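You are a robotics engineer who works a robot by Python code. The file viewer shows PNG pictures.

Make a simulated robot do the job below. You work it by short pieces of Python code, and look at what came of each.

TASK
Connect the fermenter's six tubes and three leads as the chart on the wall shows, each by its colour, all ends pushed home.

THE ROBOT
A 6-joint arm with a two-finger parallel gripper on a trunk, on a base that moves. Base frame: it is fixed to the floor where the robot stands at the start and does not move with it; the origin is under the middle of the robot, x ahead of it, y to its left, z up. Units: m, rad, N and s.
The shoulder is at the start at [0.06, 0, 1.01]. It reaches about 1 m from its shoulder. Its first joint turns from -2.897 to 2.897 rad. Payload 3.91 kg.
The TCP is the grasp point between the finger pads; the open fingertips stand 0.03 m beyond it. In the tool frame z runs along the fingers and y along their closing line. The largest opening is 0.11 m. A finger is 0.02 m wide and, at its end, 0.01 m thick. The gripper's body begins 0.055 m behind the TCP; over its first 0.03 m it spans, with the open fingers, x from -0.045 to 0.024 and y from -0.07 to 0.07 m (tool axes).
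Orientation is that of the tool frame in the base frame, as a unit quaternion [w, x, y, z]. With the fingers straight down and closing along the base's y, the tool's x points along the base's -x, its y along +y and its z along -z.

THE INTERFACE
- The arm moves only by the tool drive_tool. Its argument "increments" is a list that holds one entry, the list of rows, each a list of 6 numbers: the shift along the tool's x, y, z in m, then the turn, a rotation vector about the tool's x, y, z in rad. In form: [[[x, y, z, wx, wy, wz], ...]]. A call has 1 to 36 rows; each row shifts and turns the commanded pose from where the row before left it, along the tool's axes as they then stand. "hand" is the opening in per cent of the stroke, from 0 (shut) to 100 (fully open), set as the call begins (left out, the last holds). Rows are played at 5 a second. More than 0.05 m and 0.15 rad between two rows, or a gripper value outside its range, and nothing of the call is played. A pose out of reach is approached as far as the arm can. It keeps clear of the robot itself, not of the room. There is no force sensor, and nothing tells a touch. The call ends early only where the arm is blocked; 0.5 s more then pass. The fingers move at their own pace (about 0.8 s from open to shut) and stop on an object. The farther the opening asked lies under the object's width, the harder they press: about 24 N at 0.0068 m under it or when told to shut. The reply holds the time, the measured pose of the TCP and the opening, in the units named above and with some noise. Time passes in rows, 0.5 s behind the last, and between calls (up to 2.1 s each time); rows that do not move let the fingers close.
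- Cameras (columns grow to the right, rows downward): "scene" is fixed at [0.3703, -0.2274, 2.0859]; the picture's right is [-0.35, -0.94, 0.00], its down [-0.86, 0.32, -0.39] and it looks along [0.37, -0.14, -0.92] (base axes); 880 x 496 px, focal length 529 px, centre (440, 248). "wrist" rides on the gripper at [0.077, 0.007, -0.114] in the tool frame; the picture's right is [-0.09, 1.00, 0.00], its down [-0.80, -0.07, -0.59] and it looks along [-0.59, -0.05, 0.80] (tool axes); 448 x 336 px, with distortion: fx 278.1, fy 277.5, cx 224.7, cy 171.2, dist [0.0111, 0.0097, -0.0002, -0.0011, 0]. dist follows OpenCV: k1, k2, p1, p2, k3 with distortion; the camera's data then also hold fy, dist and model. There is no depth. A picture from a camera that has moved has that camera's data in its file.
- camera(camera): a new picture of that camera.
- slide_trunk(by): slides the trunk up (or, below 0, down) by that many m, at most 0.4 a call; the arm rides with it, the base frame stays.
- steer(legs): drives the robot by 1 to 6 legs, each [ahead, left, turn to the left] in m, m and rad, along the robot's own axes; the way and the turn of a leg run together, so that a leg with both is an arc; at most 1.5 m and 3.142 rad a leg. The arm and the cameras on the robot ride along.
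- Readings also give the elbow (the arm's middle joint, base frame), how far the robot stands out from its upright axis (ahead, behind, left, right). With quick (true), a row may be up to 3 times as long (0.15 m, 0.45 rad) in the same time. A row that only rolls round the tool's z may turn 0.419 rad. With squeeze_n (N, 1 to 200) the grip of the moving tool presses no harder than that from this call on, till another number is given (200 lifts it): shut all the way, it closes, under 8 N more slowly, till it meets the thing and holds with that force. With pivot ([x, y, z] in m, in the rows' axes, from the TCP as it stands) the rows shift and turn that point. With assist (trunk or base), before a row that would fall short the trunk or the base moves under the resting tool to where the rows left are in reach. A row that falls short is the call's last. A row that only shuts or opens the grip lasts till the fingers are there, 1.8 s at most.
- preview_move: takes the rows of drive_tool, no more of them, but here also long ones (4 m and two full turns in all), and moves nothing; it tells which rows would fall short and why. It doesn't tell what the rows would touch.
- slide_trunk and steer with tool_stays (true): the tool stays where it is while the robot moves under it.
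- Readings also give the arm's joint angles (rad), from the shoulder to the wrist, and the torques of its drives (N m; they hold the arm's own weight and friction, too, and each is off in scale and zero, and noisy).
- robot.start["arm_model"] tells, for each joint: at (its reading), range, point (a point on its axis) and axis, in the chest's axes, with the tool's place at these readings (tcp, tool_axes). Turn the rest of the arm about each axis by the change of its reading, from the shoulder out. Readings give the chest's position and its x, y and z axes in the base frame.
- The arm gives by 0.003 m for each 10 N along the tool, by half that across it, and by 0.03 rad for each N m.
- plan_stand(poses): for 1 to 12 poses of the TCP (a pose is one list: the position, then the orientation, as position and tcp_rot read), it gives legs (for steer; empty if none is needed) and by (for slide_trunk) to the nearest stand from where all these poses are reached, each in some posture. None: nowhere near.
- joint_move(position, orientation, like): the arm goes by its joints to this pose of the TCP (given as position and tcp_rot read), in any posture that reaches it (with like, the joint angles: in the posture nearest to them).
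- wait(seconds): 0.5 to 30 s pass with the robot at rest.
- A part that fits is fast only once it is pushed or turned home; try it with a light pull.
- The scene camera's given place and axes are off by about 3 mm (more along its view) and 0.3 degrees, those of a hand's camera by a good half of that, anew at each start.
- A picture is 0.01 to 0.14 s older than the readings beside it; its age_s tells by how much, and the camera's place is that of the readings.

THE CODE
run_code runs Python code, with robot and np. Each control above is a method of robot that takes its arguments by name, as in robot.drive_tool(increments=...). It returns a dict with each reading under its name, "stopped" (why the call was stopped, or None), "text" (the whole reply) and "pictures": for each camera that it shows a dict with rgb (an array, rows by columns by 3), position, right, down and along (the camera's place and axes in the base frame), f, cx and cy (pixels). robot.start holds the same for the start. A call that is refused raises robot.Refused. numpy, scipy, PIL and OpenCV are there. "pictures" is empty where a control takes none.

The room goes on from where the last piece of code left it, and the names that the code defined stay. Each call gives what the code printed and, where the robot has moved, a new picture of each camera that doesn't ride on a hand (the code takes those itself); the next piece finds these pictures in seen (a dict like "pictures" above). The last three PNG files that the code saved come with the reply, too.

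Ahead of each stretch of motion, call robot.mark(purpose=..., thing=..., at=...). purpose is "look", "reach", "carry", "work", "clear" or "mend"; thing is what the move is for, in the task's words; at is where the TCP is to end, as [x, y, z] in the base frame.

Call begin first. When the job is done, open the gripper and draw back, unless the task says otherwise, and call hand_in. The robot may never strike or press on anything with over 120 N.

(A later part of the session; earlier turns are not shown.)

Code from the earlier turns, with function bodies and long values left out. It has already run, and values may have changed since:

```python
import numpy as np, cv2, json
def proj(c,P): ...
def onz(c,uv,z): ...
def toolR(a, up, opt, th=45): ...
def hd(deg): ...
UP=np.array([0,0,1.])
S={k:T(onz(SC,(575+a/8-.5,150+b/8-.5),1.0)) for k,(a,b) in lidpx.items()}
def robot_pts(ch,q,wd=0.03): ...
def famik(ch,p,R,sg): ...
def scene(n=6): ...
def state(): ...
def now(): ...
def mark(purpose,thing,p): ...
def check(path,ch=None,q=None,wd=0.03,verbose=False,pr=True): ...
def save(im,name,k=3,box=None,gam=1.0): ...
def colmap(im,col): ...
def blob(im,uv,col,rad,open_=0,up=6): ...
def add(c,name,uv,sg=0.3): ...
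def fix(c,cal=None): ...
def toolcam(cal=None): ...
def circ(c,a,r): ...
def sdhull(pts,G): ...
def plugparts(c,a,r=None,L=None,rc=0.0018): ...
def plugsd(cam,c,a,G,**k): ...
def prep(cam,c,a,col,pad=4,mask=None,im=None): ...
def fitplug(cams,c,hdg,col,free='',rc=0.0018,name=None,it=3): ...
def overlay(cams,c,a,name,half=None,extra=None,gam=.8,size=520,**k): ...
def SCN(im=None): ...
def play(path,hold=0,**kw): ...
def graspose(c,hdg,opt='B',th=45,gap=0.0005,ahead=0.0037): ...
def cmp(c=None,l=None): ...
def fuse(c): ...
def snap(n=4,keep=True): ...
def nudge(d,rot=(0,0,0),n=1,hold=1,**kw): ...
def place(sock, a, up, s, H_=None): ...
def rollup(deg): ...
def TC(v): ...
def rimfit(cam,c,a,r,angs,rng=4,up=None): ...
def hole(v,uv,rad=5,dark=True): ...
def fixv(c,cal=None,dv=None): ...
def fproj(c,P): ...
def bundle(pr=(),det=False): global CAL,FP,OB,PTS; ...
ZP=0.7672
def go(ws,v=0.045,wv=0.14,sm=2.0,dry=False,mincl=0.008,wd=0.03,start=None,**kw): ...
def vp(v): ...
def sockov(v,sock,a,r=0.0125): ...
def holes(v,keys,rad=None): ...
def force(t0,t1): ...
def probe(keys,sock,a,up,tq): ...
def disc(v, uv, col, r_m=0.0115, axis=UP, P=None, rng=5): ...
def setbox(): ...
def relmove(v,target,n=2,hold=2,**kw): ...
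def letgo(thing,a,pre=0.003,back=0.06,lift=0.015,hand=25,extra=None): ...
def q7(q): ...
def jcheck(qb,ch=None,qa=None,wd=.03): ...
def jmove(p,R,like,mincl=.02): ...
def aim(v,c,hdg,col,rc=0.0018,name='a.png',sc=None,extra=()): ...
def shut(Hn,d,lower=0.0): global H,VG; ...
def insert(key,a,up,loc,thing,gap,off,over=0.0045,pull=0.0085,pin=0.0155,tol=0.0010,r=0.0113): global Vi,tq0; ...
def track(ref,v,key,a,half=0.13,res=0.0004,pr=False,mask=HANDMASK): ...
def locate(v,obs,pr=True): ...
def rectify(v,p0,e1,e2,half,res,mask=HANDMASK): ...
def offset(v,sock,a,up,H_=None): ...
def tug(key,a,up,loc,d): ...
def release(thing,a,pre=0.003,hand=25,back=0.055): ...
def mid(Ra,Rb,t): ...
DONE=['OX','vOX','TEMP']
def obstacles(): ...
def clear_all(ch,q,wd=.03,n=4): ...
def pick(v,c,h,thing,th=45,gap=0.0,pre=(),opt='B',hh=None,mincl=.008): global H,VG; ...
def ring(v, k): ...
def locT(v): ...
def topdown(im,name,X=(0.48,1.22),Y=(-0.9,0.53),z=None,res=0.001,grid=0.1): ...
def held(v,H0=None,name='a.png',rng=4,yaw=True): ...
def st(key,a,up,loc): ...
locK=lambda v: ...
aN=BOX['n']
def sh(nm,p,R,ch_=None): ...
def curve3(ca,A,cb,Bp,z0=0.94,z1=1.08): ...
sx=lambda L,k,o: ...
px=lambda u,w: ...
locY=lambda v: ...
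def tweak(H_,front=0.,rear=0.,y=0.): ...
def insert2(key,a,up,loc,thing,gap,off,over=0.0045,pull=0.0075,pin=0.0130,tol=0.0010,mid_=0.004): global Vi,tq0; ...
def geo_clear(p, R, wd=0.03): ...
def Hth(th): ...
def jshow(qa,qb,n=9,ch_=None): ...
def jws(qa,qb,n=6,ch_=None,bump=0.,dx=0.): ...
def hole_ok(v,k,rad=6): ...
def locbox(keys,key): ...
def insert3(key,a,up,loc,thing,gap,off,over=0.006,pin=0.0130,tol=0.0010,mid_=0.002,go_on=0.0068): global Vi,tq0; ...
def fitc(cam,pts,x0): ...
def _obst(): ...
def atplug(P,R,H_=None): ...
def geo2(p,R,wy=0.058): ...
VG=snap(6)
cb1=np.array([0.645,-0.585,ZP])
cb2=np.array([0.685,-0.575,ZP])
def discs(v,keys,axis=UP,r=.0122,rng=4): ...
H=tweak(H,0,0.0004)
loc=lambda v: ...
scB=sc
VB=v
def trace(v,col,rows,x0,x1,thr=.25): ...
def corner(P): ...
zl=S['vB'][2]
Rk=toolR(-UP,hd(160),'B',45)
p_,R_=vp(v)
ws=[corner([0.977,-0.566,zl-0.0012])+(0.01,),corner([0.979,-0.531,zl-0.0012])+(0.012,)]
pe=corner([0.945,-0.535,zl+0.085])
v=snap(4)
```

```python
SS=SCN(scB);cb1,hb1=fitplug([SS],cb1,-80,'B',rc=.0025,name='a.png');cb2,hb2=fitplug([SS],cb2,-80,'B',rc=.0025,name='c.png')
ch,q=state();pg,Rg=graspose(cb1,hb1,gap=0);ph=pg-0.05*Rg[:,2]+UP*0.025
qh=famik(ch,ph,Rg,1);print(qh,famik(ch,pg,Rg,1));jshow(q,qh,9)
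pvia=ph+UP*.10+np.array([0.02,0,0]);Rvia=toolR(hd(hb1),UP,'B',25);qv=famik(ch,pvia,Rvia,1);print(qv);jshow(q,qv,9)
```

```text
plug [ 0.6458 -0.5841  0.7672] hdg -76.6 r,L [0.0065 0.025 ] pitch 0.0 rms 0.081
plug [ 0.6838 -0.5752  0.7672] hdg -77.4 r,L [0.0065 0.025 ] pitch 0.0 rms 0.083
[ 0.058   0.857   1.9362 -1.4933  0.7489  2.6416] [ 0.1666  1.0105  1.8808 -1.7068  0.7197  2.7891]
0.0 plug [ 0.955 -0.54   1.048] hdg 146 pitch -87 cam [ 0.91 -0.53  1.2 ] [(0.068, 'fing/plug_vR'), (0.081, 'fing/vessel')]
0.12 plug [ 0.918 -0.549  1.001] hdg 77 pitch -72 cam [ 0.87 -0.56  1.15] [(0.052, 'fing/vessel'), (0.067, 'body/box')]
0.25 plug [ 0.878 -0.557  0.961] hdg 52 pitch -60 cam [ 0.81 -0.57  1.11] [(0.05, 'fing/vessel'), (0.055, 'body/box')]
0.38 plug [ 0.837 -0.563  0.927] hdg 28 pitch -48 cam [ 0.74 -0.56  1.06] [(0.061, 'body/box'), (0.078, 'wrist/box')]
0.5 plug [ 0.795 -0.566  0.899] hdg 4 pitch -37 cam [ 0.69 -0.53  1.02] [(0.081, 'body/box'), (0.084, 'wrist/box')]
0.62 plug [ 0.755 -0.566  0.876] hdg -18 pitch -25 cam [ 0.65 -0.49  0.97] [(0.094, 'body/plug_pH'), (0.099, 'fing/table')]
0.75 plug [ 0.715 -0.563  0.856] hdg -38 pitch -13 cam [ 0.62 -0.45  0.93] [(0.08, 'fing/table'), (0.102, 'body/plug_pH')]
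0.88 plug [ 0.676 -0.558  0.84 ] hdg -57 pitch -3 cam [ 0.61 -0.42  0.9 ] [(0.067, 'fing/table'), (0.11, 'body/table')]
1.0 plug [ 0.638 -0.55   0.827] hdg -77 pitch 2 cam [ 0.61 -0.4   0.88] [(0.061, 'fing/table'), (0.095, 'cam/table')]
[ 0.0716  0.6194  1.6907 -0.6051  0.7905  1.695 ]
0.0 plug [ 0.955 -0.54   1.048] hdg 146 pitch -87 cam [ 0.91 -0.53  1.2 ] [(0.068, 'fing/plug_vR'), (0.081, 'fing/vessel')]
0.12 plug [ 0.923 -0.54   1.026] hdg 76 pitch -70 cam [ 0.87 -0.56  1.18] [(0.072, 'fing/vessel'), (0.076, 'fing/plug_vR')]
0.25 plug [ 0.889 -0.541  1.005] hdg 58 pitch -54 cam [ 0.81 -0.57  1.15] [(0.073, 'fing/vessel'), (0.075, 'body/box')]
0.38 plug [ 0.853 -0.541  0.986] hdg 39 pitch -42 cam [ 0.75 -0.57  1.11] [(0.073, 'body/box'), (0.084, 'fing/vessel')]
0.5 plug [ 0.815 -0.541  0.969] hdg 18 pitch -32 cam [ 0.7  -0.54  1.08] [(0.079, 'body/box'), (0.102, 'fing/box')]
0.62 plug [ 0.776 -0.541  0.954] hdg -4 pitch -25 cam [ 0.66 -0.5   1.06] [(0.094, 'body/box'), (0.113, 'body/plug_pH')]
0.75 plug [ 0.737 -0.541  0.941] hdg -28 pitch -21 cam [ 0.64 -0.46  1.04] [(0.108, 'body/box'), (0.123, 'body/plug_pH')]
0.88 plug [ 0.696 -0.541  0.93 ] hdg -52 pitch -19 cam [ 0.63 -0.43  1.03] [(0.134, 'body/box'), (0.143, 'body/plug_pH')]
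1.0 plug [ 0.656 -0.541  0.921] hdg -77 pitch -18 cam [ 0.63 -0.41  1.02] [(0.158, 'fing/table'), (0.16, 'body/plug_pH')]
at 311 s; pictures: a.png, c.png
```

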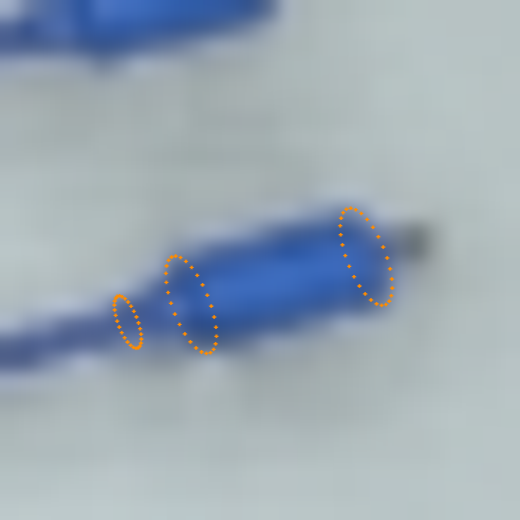

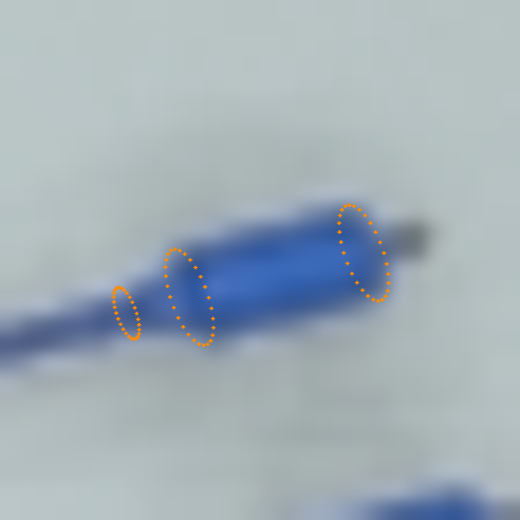

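```python
mark('reach','blue tube',pg)
jmove(pvia,Rvia,qv);go([(ph,Rg)],hold=1)
v=snap(6);save(v['rgb'],'b.png',k=3,gam=.8)
c,h=aim(v,cb1,hb1,'B',rc=.0025,sc=scB)
```

```text
joint path clear (0.068, 'fing/plug_vR', np.float64(0.0))
t 316.7 stop None tcp [ 0.6527 -0.5317  0.9491] w 0.0272 q [ 0.075  0.621  1.691 -0.607  0.784  1.695] chest [ 0.1116 -0.3624  1.0092]
rows 5 ok True minJ6 0.69 dq [0.01 0.08 0.08 0.32 0.06 0.34] clear (0.095, 'cam/table', 4) with fingers (0.061, 'fing/table', 4) end [ 0.06  0.86  1.94 -1.49  0.75  2.64]
t 318.2 stop None tcp [ 0.6339 -0.5309  0.8513] w 0.0272 q [ 0.058  0.857  1.93  -1.482  0.749  2.632] chest [ 0.1117 -0.3623  1.0092]
  err mm [0.9 0.6 2. ] mrad [ 2.3 -0.1 -1.8]
plug [ 0.6458 -0.5841  0.7672] hdg -76.6 r,L [0.0065 0.025 ] pitch 0.0 rms 0.081
plug [ 0.6459 -0.5857  0.7672] hdg -77.4 r,L [0.0065 0.025 ] pitch 0.0 rms 0.095
locate [ 0.2  0.2 -0.2  0.1 -0.1  0.1] n 1 rms px 0.01
at 318 s; pictures: scene, b.png, a.png
```

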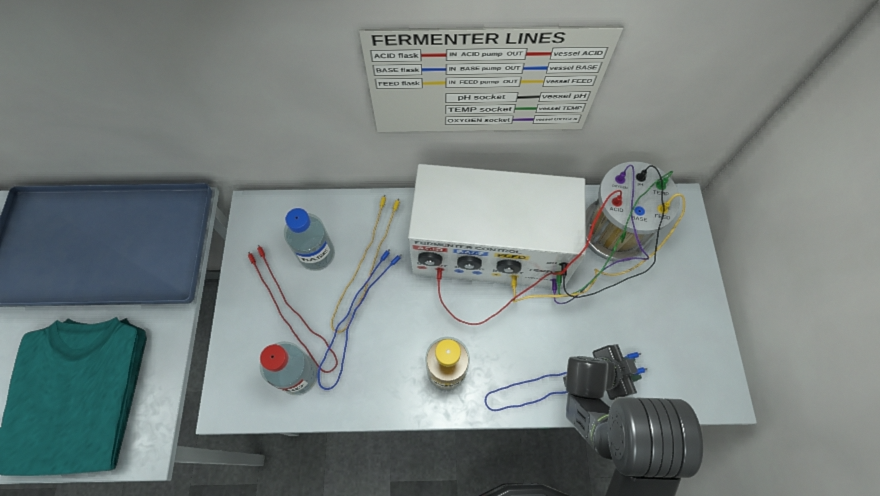

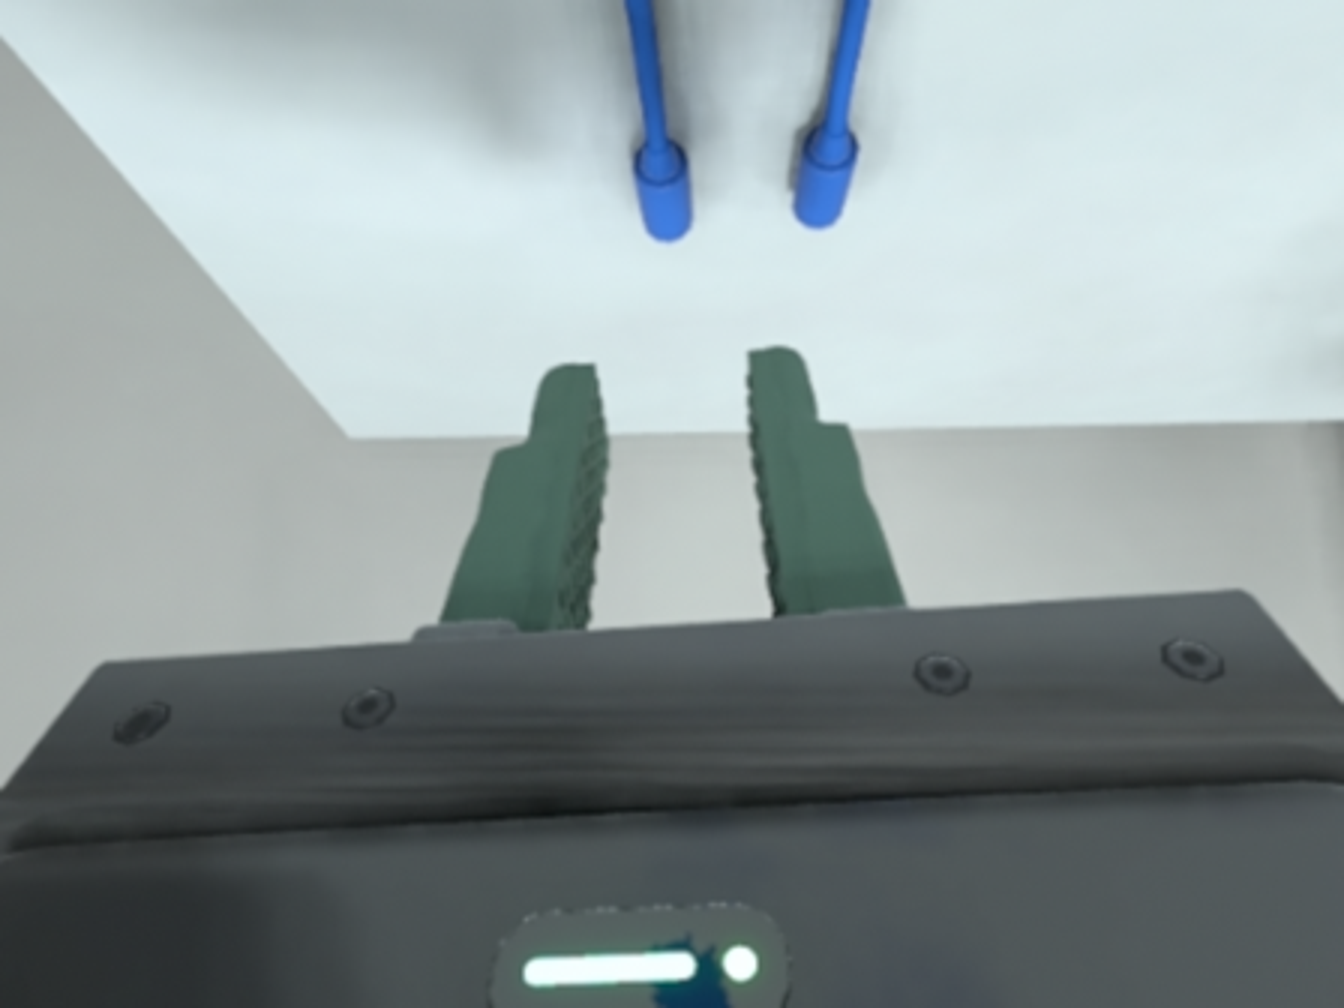

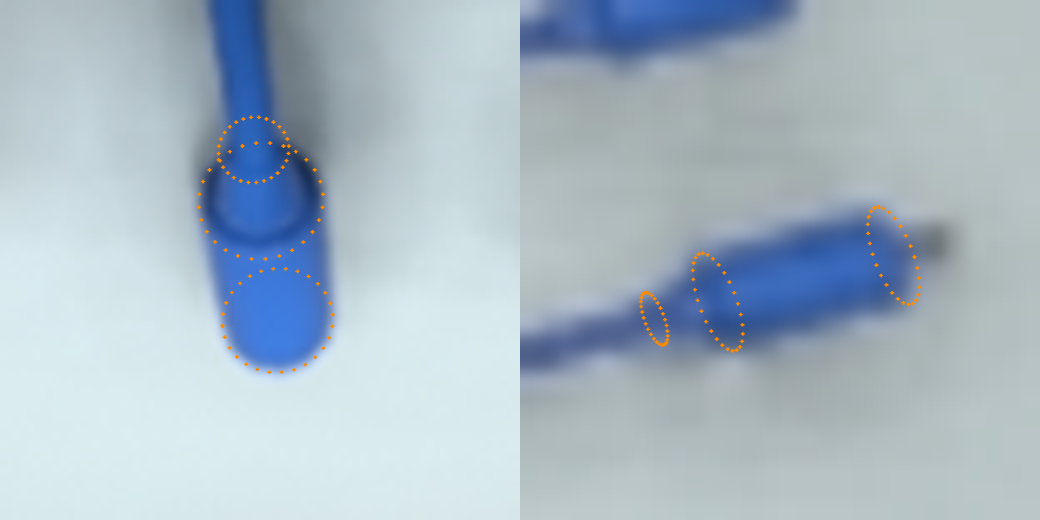

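```python
def grab(v,c,h,thing,th=45,hh=None,mincl=.008,fwd=0.0007):
    global H
    hh=h if hh is None else hh;c=c+hd(hh)*fwd
    Hn,d=pick(v,c,h,thing,th=th,hh=hh,mincl=mincl);pg,Rg=graspose(c,hh,'B',th,gap=0);e=(VG['p']-pg)@hd(hh);print('d',d,'axial %.1f'%(e*1e3))
    if np.linalg.norm(d)>0.004 or abs(e)>0.004: print('NOT CLOSED');return Hn,d,e
    dd=d-hd(hh)*(e*0.8 if abs(e)>0.0014 else 0)
    if np.linalg.norm(dd)<0.0011: dd=np.zeros(3)
    H=shut(Hn,dd);e=(VG['p']-pg)@hd(hh);print('axial after %.1f'%(e*1e3));H['c']=H['c']-H['a']*(e*0.7+fwd-0.001);return Hn,d,e
Hn,d,e=grab(v,c,h,'blue tube')
```

```text
rows 6 ok True minJ6 0.72 dq [0.04 0.05 0.02 0.07 0.01 0.05] clear (0.034, 'cam/table', 5) with fingers (0.001, 'fing/table', 5) end [ 0.17  1.01  1.88 -1.69  0.72  2.78]
t 319.8 stop None tcp [ 0.6414 -0.5668  0.7886] w 0.0272 q [ 0.169  1.018  1.874 -1.702  0.723  2.782] chest [ 0.1117 -0.3622  1.0092]
  err mm [-0.1 -0.1 -0.3] mrad [-2.8  4.1  4.2]
front, rear off (mm) [[0.06, 0.01, -0.06], [0.11, 0.02, -0.05]]
d [ 0.0001  0.     -0.0001] axial 0.1
t 321.2 stop None tcp [ 0.6412 -0.5678  0.7876] w 0.0121 q [ 0.169  1.018  1.871 -1.691  0.724  2.779] chest [ 0.1117 -0.3624  1.0092]
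front shift up 0.19 y -0.07 | rear up -0.64 y -0.39 mm
held {'c': array([ 0.0018, -0.0002,  0.0293]), 'a': array([-0.7301,  0.0075,  0.6834])} angle to z -46.9
axial after 0.7
at 321 s; pictures: scene, a.png, b.png
```

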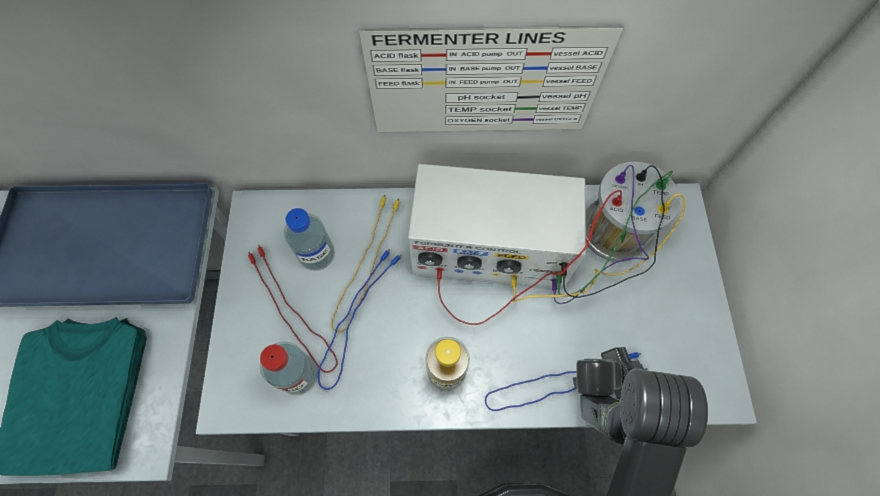

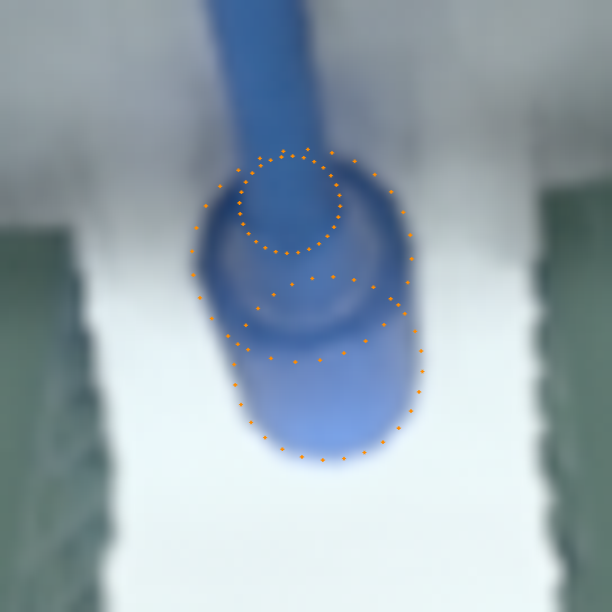

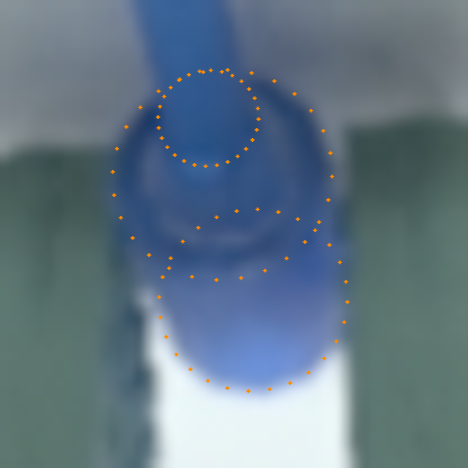

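```python
a=-UP;up=hd(196);ch,q=state();pa,Ra=now()
pv,Rv_=place(S['vB'],a,up,0.042);qv=famik(ch,pv,Rv_,1);print(qv)
Rs=[w[1] for w in jws(q,qv,5,ch)]
Ps=[(0.675,-0.585,0.875),(0.74,-0.595,0.97),(0.82,-0.595,1.035),(0.90,-0.59,1.055)]
ws=[(pa+UP*.025,Ra,0.03)]+[atplug(P,R_) for P,R_ in zip(Ps,Rs)]+[(pv+UP*.018+up*.012,Rv_),(pv,Rv_,0.02)]
path=go(ws,dry=True,wd=.013);ok,qs,cl=check(path,pr=False)
for (p_,R_),q_ in list(zip(path,qs))[::3]: a_=R_@H['a'];print(p_.round(3),q_.round(2),'hdg %.0f pitch %.0f'%(np.degrees(np.arctan2(a_[1],a_[0])),np.degrees(np.arcsin(a_[2]))))
if ok and cl>=0.015 and np.abs(qs[:,4]).min()>0.35:
    mark('carry','blue tube',place(S['vB'],a,up,0.02)[0]);go(ws,hold=2,wd=.013)
    v=snap(6);save(v['rgb'],'b.png',k=3,gam=.8)
```

```text
[0.308  1.0363 0.5732 0.5471 0.8809 2.3591]
rows 21 ok True minJ6 0.72 dq [0.03 0.05 0.12 0.17 0.07 0.06] clear (0.04, 'cam/table', 0) with fingers (0.007, 'fing/table', 0) end [0.31 1.04 0.57 0.55 0.88 2.36]
[ 0.642 -0.567  0.788] [ 0.17  1.02  1.87 -1.69  0.72  2.78] hdg -77 pitch 2
[ 0.652 -0.567  0.841] [ 0.12  0.91  1.83 -1.42  0.75  2.65] hdg -84 pitch 1
[ 0.688 -0.57   0.919] [ 0.08  0.8   1.61 -0.95  0.9   2.53] hdg -104 pitch -5
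[ 0.747 -0.582  1.002] [ 0.12  0.77  1.26 -0.58  1.09  2.44] hdg -119 pitch -19
[ 0.814 -0.587  1.059] [ 0.17  0.81  0.92 -0.28  1.21  2.46] hdg -129 pitch -39
[ 0.878 -0.589  1.077] [0.23 0.88 0.7  0.03 1.15 2.51] hdg -136 pitch -60
[ 0.939 -0.587  1.058] [0.3  0.96 0.62 0.41 0.95 2.41] hdg -138 pitch -83
[ 0.968 -0.583  1.033] [0.31 1.04 0.57 0.55 0.88 2.36] hdg -65 pitch -90
rows 21 ok True minJ6 0.72 dq [0.03 0.05 0.12 0.17 0.07 0.06] clear (0.04, 'cam/table', 0) with fingers (0.007, 'fing/table', 0) end [0.31 1.04 0.57 0.55 0.88 2.36]
t 326.1 stop None tcp [ 0.9657 -0.5849  1.0338] w 0.0126 q [0.312 1.031 0.581 0.553 0.878 2.346] chest [ 0.1112 -0.3617  1.0093]
  err mm [-2.6 -2.6  1.6] mrad [-3.1 -3.6  2.6]
at 328 s; pictures: scene, b.png
```

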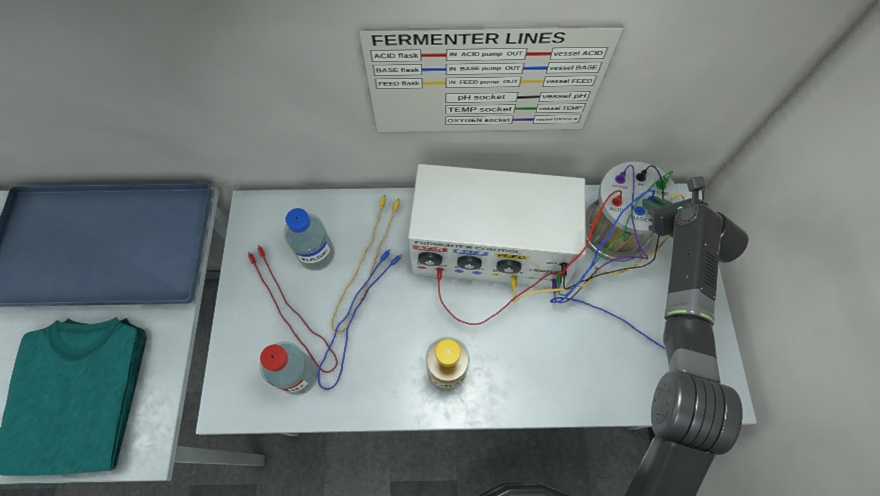

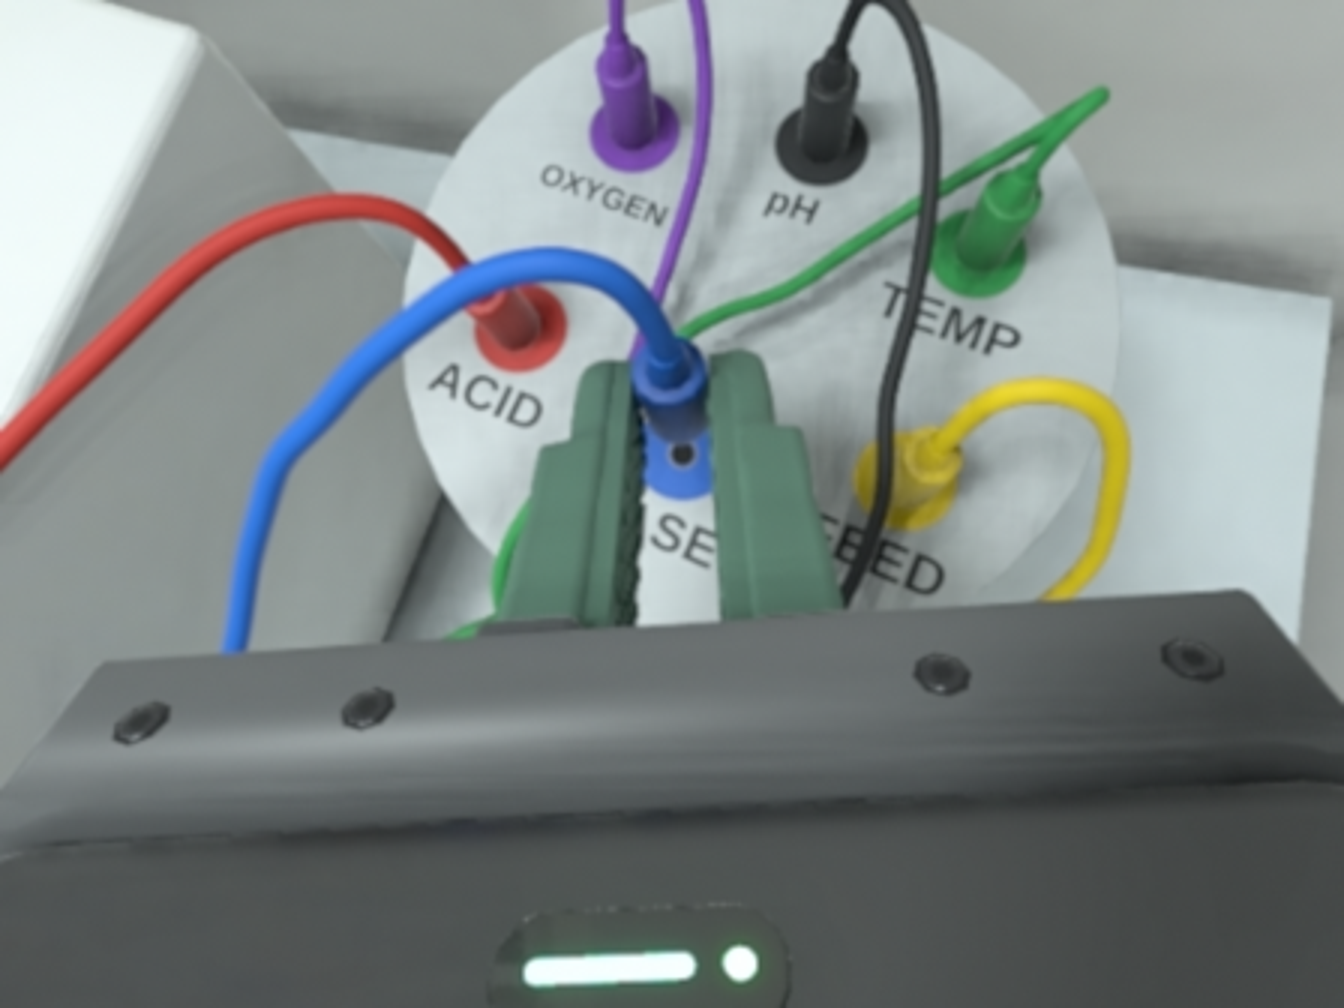

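```python
VR=v
ob=[hole_ok(v,'vB',6)]*2+discs(v,['vOX','vpH','vR','vY','vTEMP']);locate(v,ob);print([(k,(proj(fixv(v),S[k])-u).round(2)) for k,u in ob]);gap,off=offset(v,S['vB'],a,up)
overlay([TC(VG),TC(v)],H['c'],H['a'],'a.png',half=30,size=540,gam=.6,extra=sockov(v,S['vB'],a,.0122))
```

```text
locate [ 0.4  0.3  0.5 -0.7 -0.   1.8] n 7 rms px 0.14
[('vB', array([ 0.11, -0.17])), ('vB', array([ 0.11, -0.17])), ('vOX', array([-0.07,  0.18])), ('vpH', array([0.04, 0.02])), ('vR', array([-0.22,  0.15])), ('vY', array([-0.1 ,  0.17])), ('vTEMP', array([ 0.09, -0.2 ]))]
gap 44.2 mm | pin tip off: up 3.29 left 1.64 mm | tilt up -0.1 left 0.3 deg
at 328 s; pictures: a.png
```

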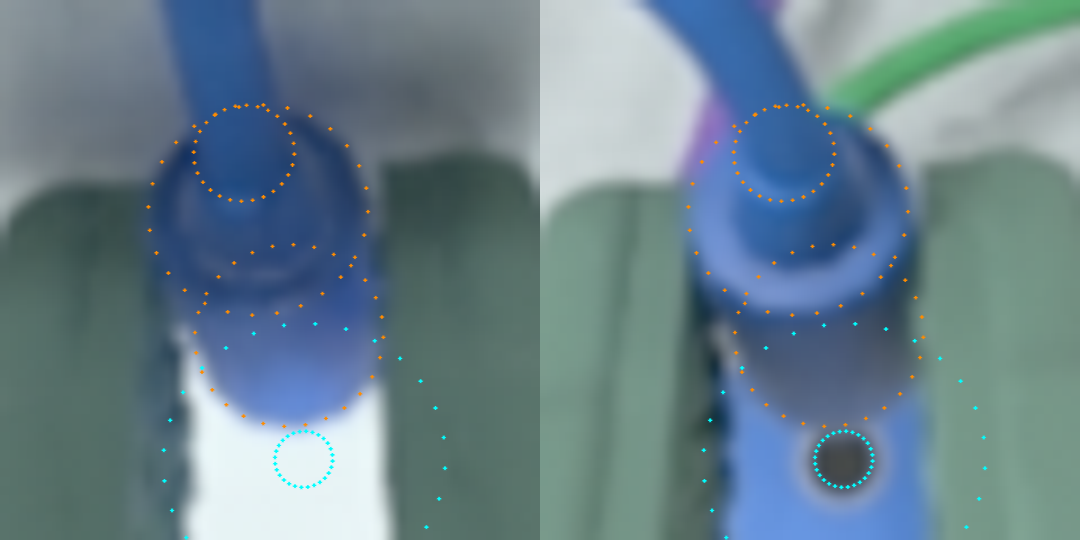

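```python
H=tweak(H,0,0.0005);gap,off=offset(v,S['vB'],a,up)
loc=lambda v:discs(v,['vOX','vpH','vR','vY','vTEMP'],rng=5)+track(VR,v,'vB',-UP)
gap,off=insert3('vB',a,up,loc,'blue tube',gap,off,over=0.0155,mid_=0.0,go_on=0.0078)
```

```text
gap 44.2 mm | pin tip off: up 3.05 left 1.64 mm | tilt up -1.3 left 0.3 deg
t 329.7 stop None tcp [ 0.9688 -0.5848  1.0031] w 0.0126 q [0.311 1.061 0.602 0.576 0.833 2.311] chest [ 0.1111 -0.3617  1.0093]
gap 13.5 mm | pin tip off: up -0.33 left 0.79 mm | tilt up -1.3 left 0.2 deg
t 330.8 stop None tcp [ 0.9677 -0.5825  0.9954] w 0.0126 q [0.307 1.065 0.625 0.59  0.799 2.292] chest [ 0.1108 -0.3627  1.0093]
gap 5.2 mm | pin tip off: up -0.08 left -0.21 mm | tilt up -1.8 left 0.6 deg
   force [-1.2  3.5 -8.4] along 8.4
t 331.7 stop None tcp [ 0.9674 -0.5817  0.9889] w 0.0126 q [0.311 1.072 0.635 0.616 0.773 2.264] chest [ 0.1092 -0.3614  1.0107]
gap -0.1 mm | pin tip off: up -0.40 left -0.11 mm | tilt up -2.9 left 0.9 deg
   force [ -3.8   3.7 -23.3] along 23.3
commanded gap -15.5
at 332 s; pictures: scene, b.png
```

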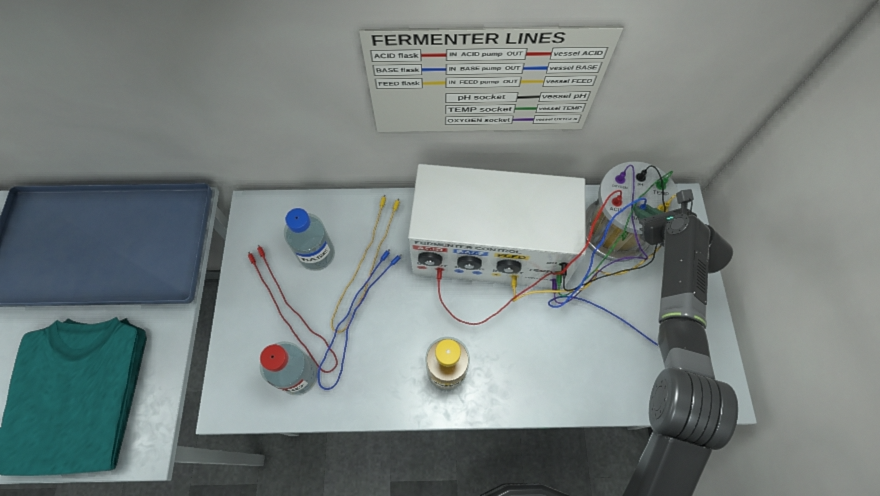

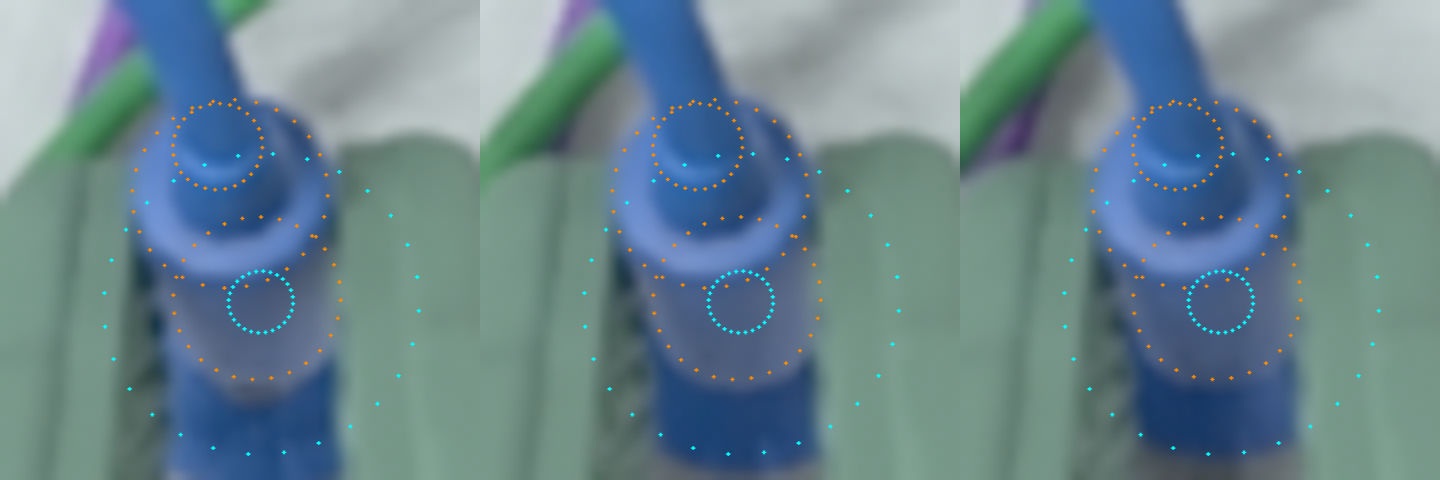

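```python
g2=tug('vB',a,up,loc,-0.0187)
if g2<gap+0.0008:
    DONE.append('vB');Rvia=toolR(hd(232),UP,'B',12);pvia=np.array([0.76,-0.575,1.0])
    p_,R_=now();letgo('blue tube',-UP,pre=0.003,back=0.06,lift=0.035,extra=[(np.array([0.84,-0.60,1.06]),mid(R_,Rvia,.5),0.045),(pvia,Rvia,0.045)]);OB=obstacles()
    v=snap(6);save(v['rgb'],'b.png',k=3,gam=.8);sc=scene(8);save(sc,'a.png',k=4,box=(420,150,770,420),gam=.8)
```

```text
t 332.7 stop None tcp [ 0.9691 -0.5811  0.9905] w 0.0126 q [0.305 1.072 0.616 0.572 0.815 2.307] chest [ 0.1125 -0.3624  1.0088]
gap 0.0 mm | pin tip off: up -0.13 left -0.16 mm | tilt up -0.8 left 0.5 deg
   force [2.7 4.  4.8] along -4.8
t 333.7 stop None tcp [ 0.9704 -0.5796  0.9907] w 0.0271 q [0.305 1.072 0.616 0.586 0.812 2.304] chest [ 0.1119 -0.3614  1.0094]
rows 15 ok True minJ6 0.81 dq [0.03 0.04 0.06 0.08 0.09 0.03] clear (0.056, 'body/plug_vY', 0) with fingers (0.009, 'fing/vessel', 0) end [ 0.19  0.87  0.94 -0.19  1.43  2.09]
t 337.2 stop None tcp [ 0.7595 -0.5749  0.9976] w 0.0271 q [ 0.188  0.873  0.948 -0.192  1.424  2.091] chest [ 0.1116 -0.3611  1.0094]
  err mm [-0.9  0.8 -2.3] mrad [-4.6  3.4 -0.1]
at 337 s; pictures: scene, b.png, a.png
```

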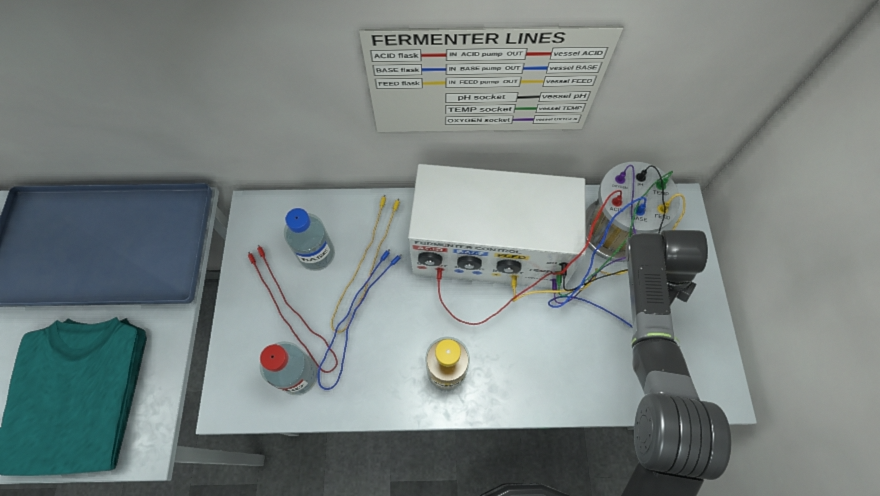

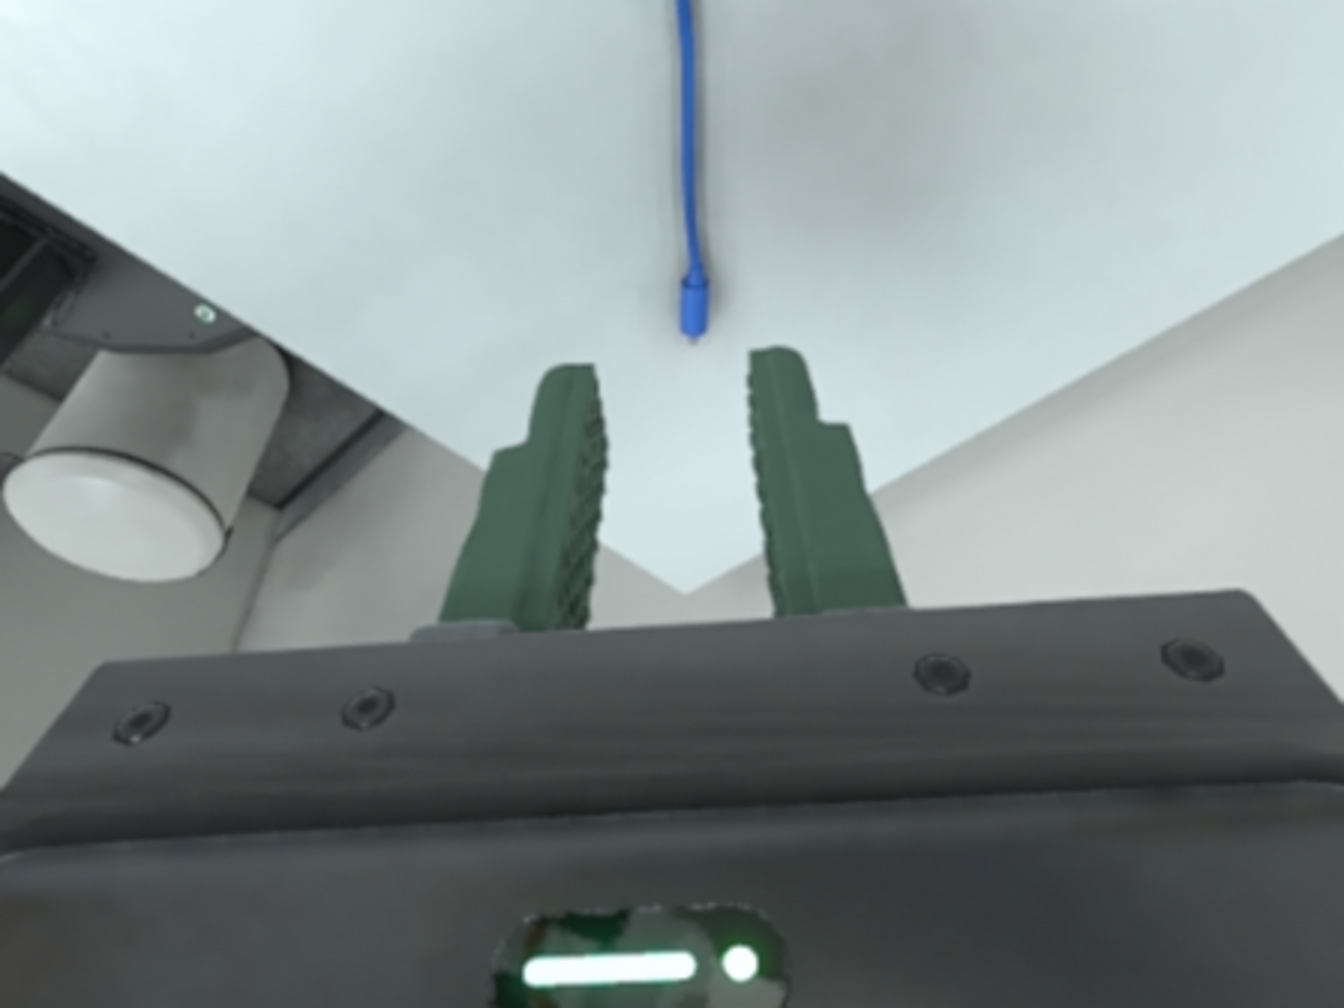

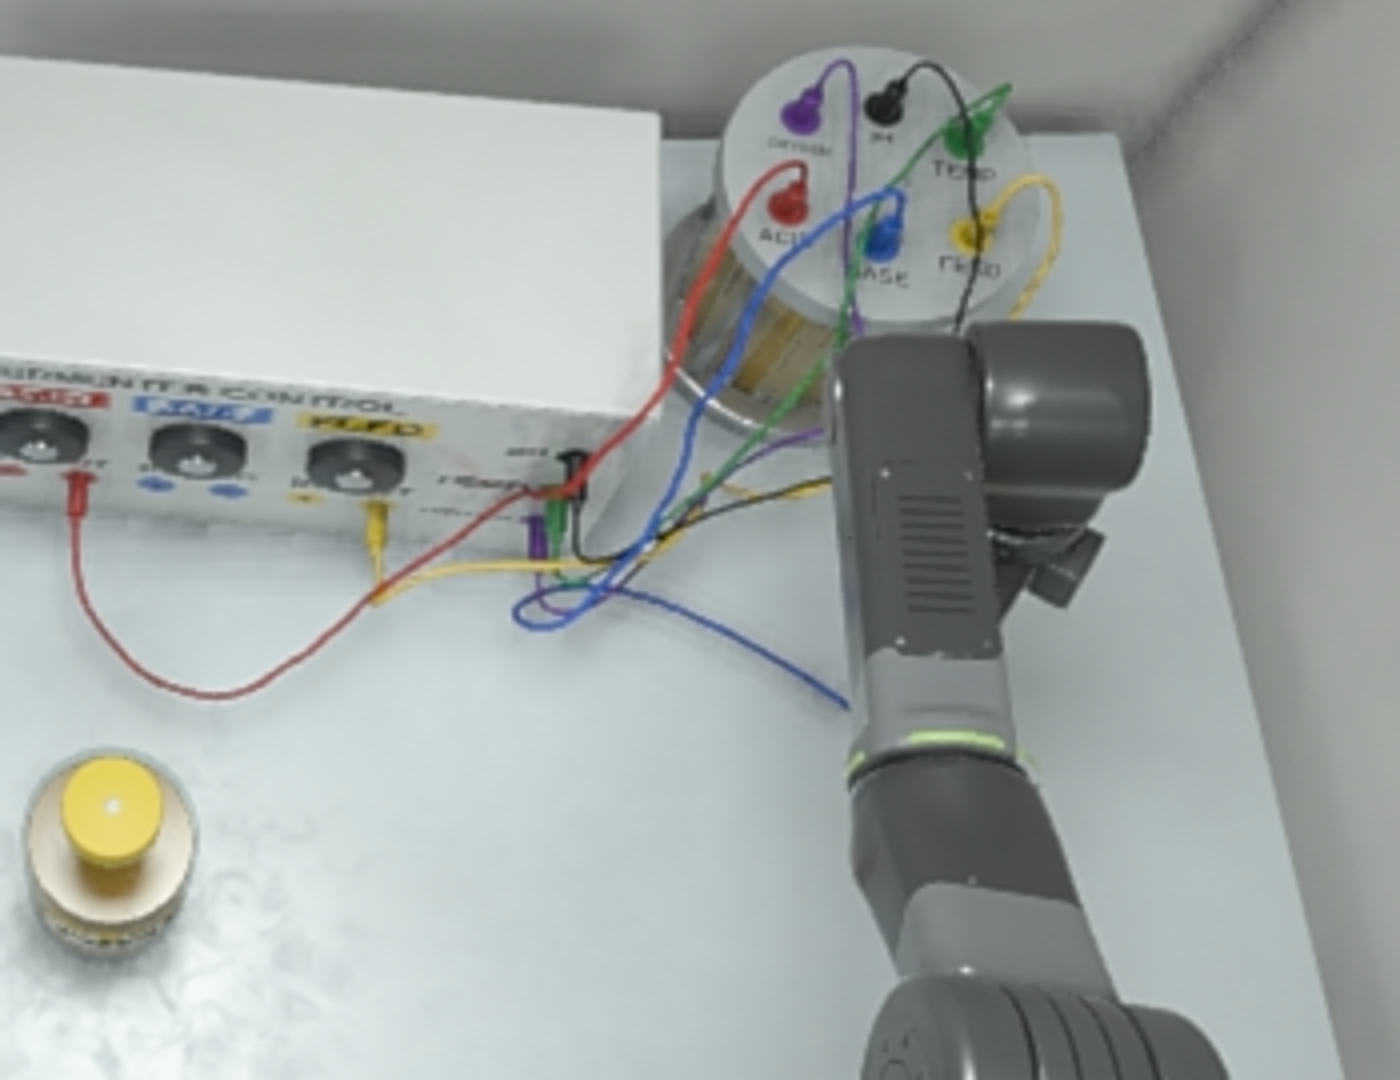

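```python
V1=v;cg=onz(fixv(v),px(694,308),ZP);c,h=fitplug([fixv(v)],cg,230,'B',rc=.0025,name='a.png')
ch,q=state();pg,Rg=graspose(c,h,'B',42,gap=0);ph=pg-0.03*Rg[:,2]+UP*0.035
for p_ in (ph,pg): q_=famik(ch,p_,Rg,1);print(q_.round(2),clear_all(ch,q_,n=3))
G=robot_pts(ch,famik(ch,ph,Rg,1));print({k:G[k][0].round(2).tolist() for k in ('wrist','cam')})
for r_ in (-40,-48): print(r_,*['s%d %s'%(s_*1000,geo_clear(*place(S['Bout'],aN,rollup(r_),s_,Hth(42)))) for s_ in (0.03,0.015,0)])
```

```text
plug [ 0.6823 -0.6742  0.7672] hdg 227.1 r,L [0.0065 0.025 ] pitch 0.0 rms 0.076
[ 0.21  1.16  1.05 -0.62  1.4   2.38] [(0.046, 'fore/box'), (0.048, 'wrist/box'), (0.058, 'fing/table')]
[ 0.24  1.24  1.08 -0.65  1.3   2.42] [(0.001, 'fing/table'), (0.042, 'cam/table'), (0.053, 'body/table')]
{'wrist': [[0.79, -0.49, 0.97], [0.8, -0.52, 0.98], [0.8, -0.55, 1.0], [0.8, -0.55, 1.0], [0.79, -0.56, 0.98], [0.78, -0.57, 0.96]], 'cam': [[0.8, -0.55, 0.88], [0.82, -0.54, 0.89], [0.82, -0.57, 0.88], [0.78, -0.53, 0.88], [0.79, -0.56, 0.9]]}
-40 s30 [(0.011, 'cam/fY'), (0.038, 'body/pumpY')] s15 [(0.02, 'cam/fY'), (0.023, 'body/pumpY')] s0 [(0.008, 'body/pumpY'), (0.02, 'body/plug_Yout')]
-48 s30 [(0.018, 'cam/fY'), (0.038, 'body/pumpY')] s15 [(0.023, 'body/pumpY'), (0.024, 'body/plug_Yout')] s0 [(0.008, 'body/pumpY'), (0.01, 'body/plug_Yout')]
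at 337 s; pictures: a.png
```

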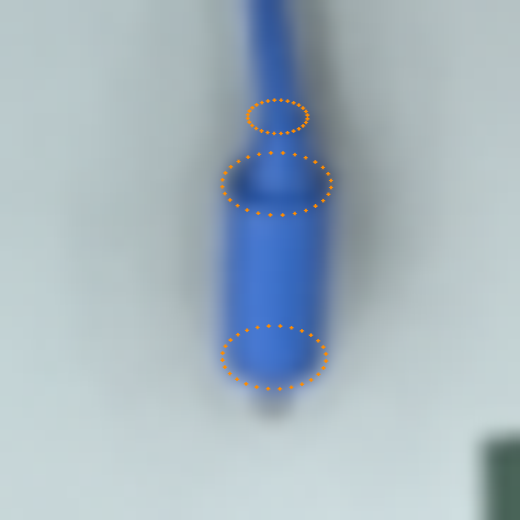

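```python
ph=pg+UP*0.05-hd(h)*0.008;mark('reach','blue tube',pg)
go([(ph+UP*.06+hd(h)*.0,mid(Rvia,Rg,.75)),(ph,Rg,0.03)],hold=1)
v=snap(6);c2,h2=fitplug([fixv(v),fixv(V1)],c,h,'B',rc=.0025,name='c.png')
locate(v,[(c2,proj(fixv(v),fitplug([fixv(v)],c2,h2,'B',rc=.0025)[0]))])
Hn,d,e=grab(v,c2,h2,'blue tube',th=42,fwd=0.0005)
```

```text
rows 8 ok True minJ6 1.36 dq [0.02 0.06 0.04 0.09 0.02 0.06] clear (0.058, 'fore/box', 7) with fingers (0.051, 'fing/table', 7) end [ 0.23  1.16  1.08 -0.63  1.37  2.38]
t 339.2 stop None tcp [ 0.7011 -0.6546  0.8395] w 0.0271 q [ 0.225  1.162  1.079 -0.627  1.368  2.379] chest [ 0.1118 -0.3613  1.0094]
  err mm [ 1.6 -0.4  0.2] mrad [ 6.2 -2.5  1.6]
plug [ 0.6829 -0.6753  0.7672] hdg 227.3 r,L [0.0065 0.025 ] pitch 0.0 rms 0.147
plug [ 0.6829 -0.6756  0.7672] hdg 227.4 r,L [0.0065 0.025 ] pitch 0.0 rms 0.128
locate [-0.1  0.2 -0.1  0.1  0.  -0. ] n 1 rms px 0.00
rows 5 ok True minJ6 1.30 dq [0.   0.03 0.01 0.01 0.02 0.02] clear (0.042, 'cam/table', 4) with fingers (0.001, 'fing/table', 4) end [ 0.24  1.24  1.08 -0.65  1.3   2.42]
t 340.7 stop None tcp [ 0.6946 -0.6637  0.7905] w 0.0271 q [ 0.241  1.236  1.087 -0.653  1.297  2.424] chest [ 0.1118 -0.3613  1.0094]
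  err mm [-0.2 -1.8  1.1] mrad [-1.2 -3.  -3.9]
front, rear off (mm) [[-0.76, 0.7, -2.5], [-0.59, 0.55, -2.73]]
d [-0.0007  0.0006 -0.0026] axial 1.5
t 341.2 stop None tcp [ 0.6935 -0.6629  0.7892] w 0.0272 q [ 0.239  1.239  1.087 -0.654  1.295  2.428] chest [ 0.1116 -0.3613  1.0095]
t 342.6 stop None tcp [ 0.6942 -0.6621  0.7886] w 0.012 q [ 0.237  1.243  1.084 -0.656  1.299  2.428] chest [ 0.1116 -0.3613  1.0094]
front shift up -0.14 y -0.18 | rear up 0.16 y -0.12 mm
held {'c': array([ 0.0011, -0.0001,  0.0292]), 'a': array([-0.735 , -0.0015,  0.6781])} angle to z -47.3
axial after 1.0
at 343 s; pictures: scene, c.png, a.png, b.png
```

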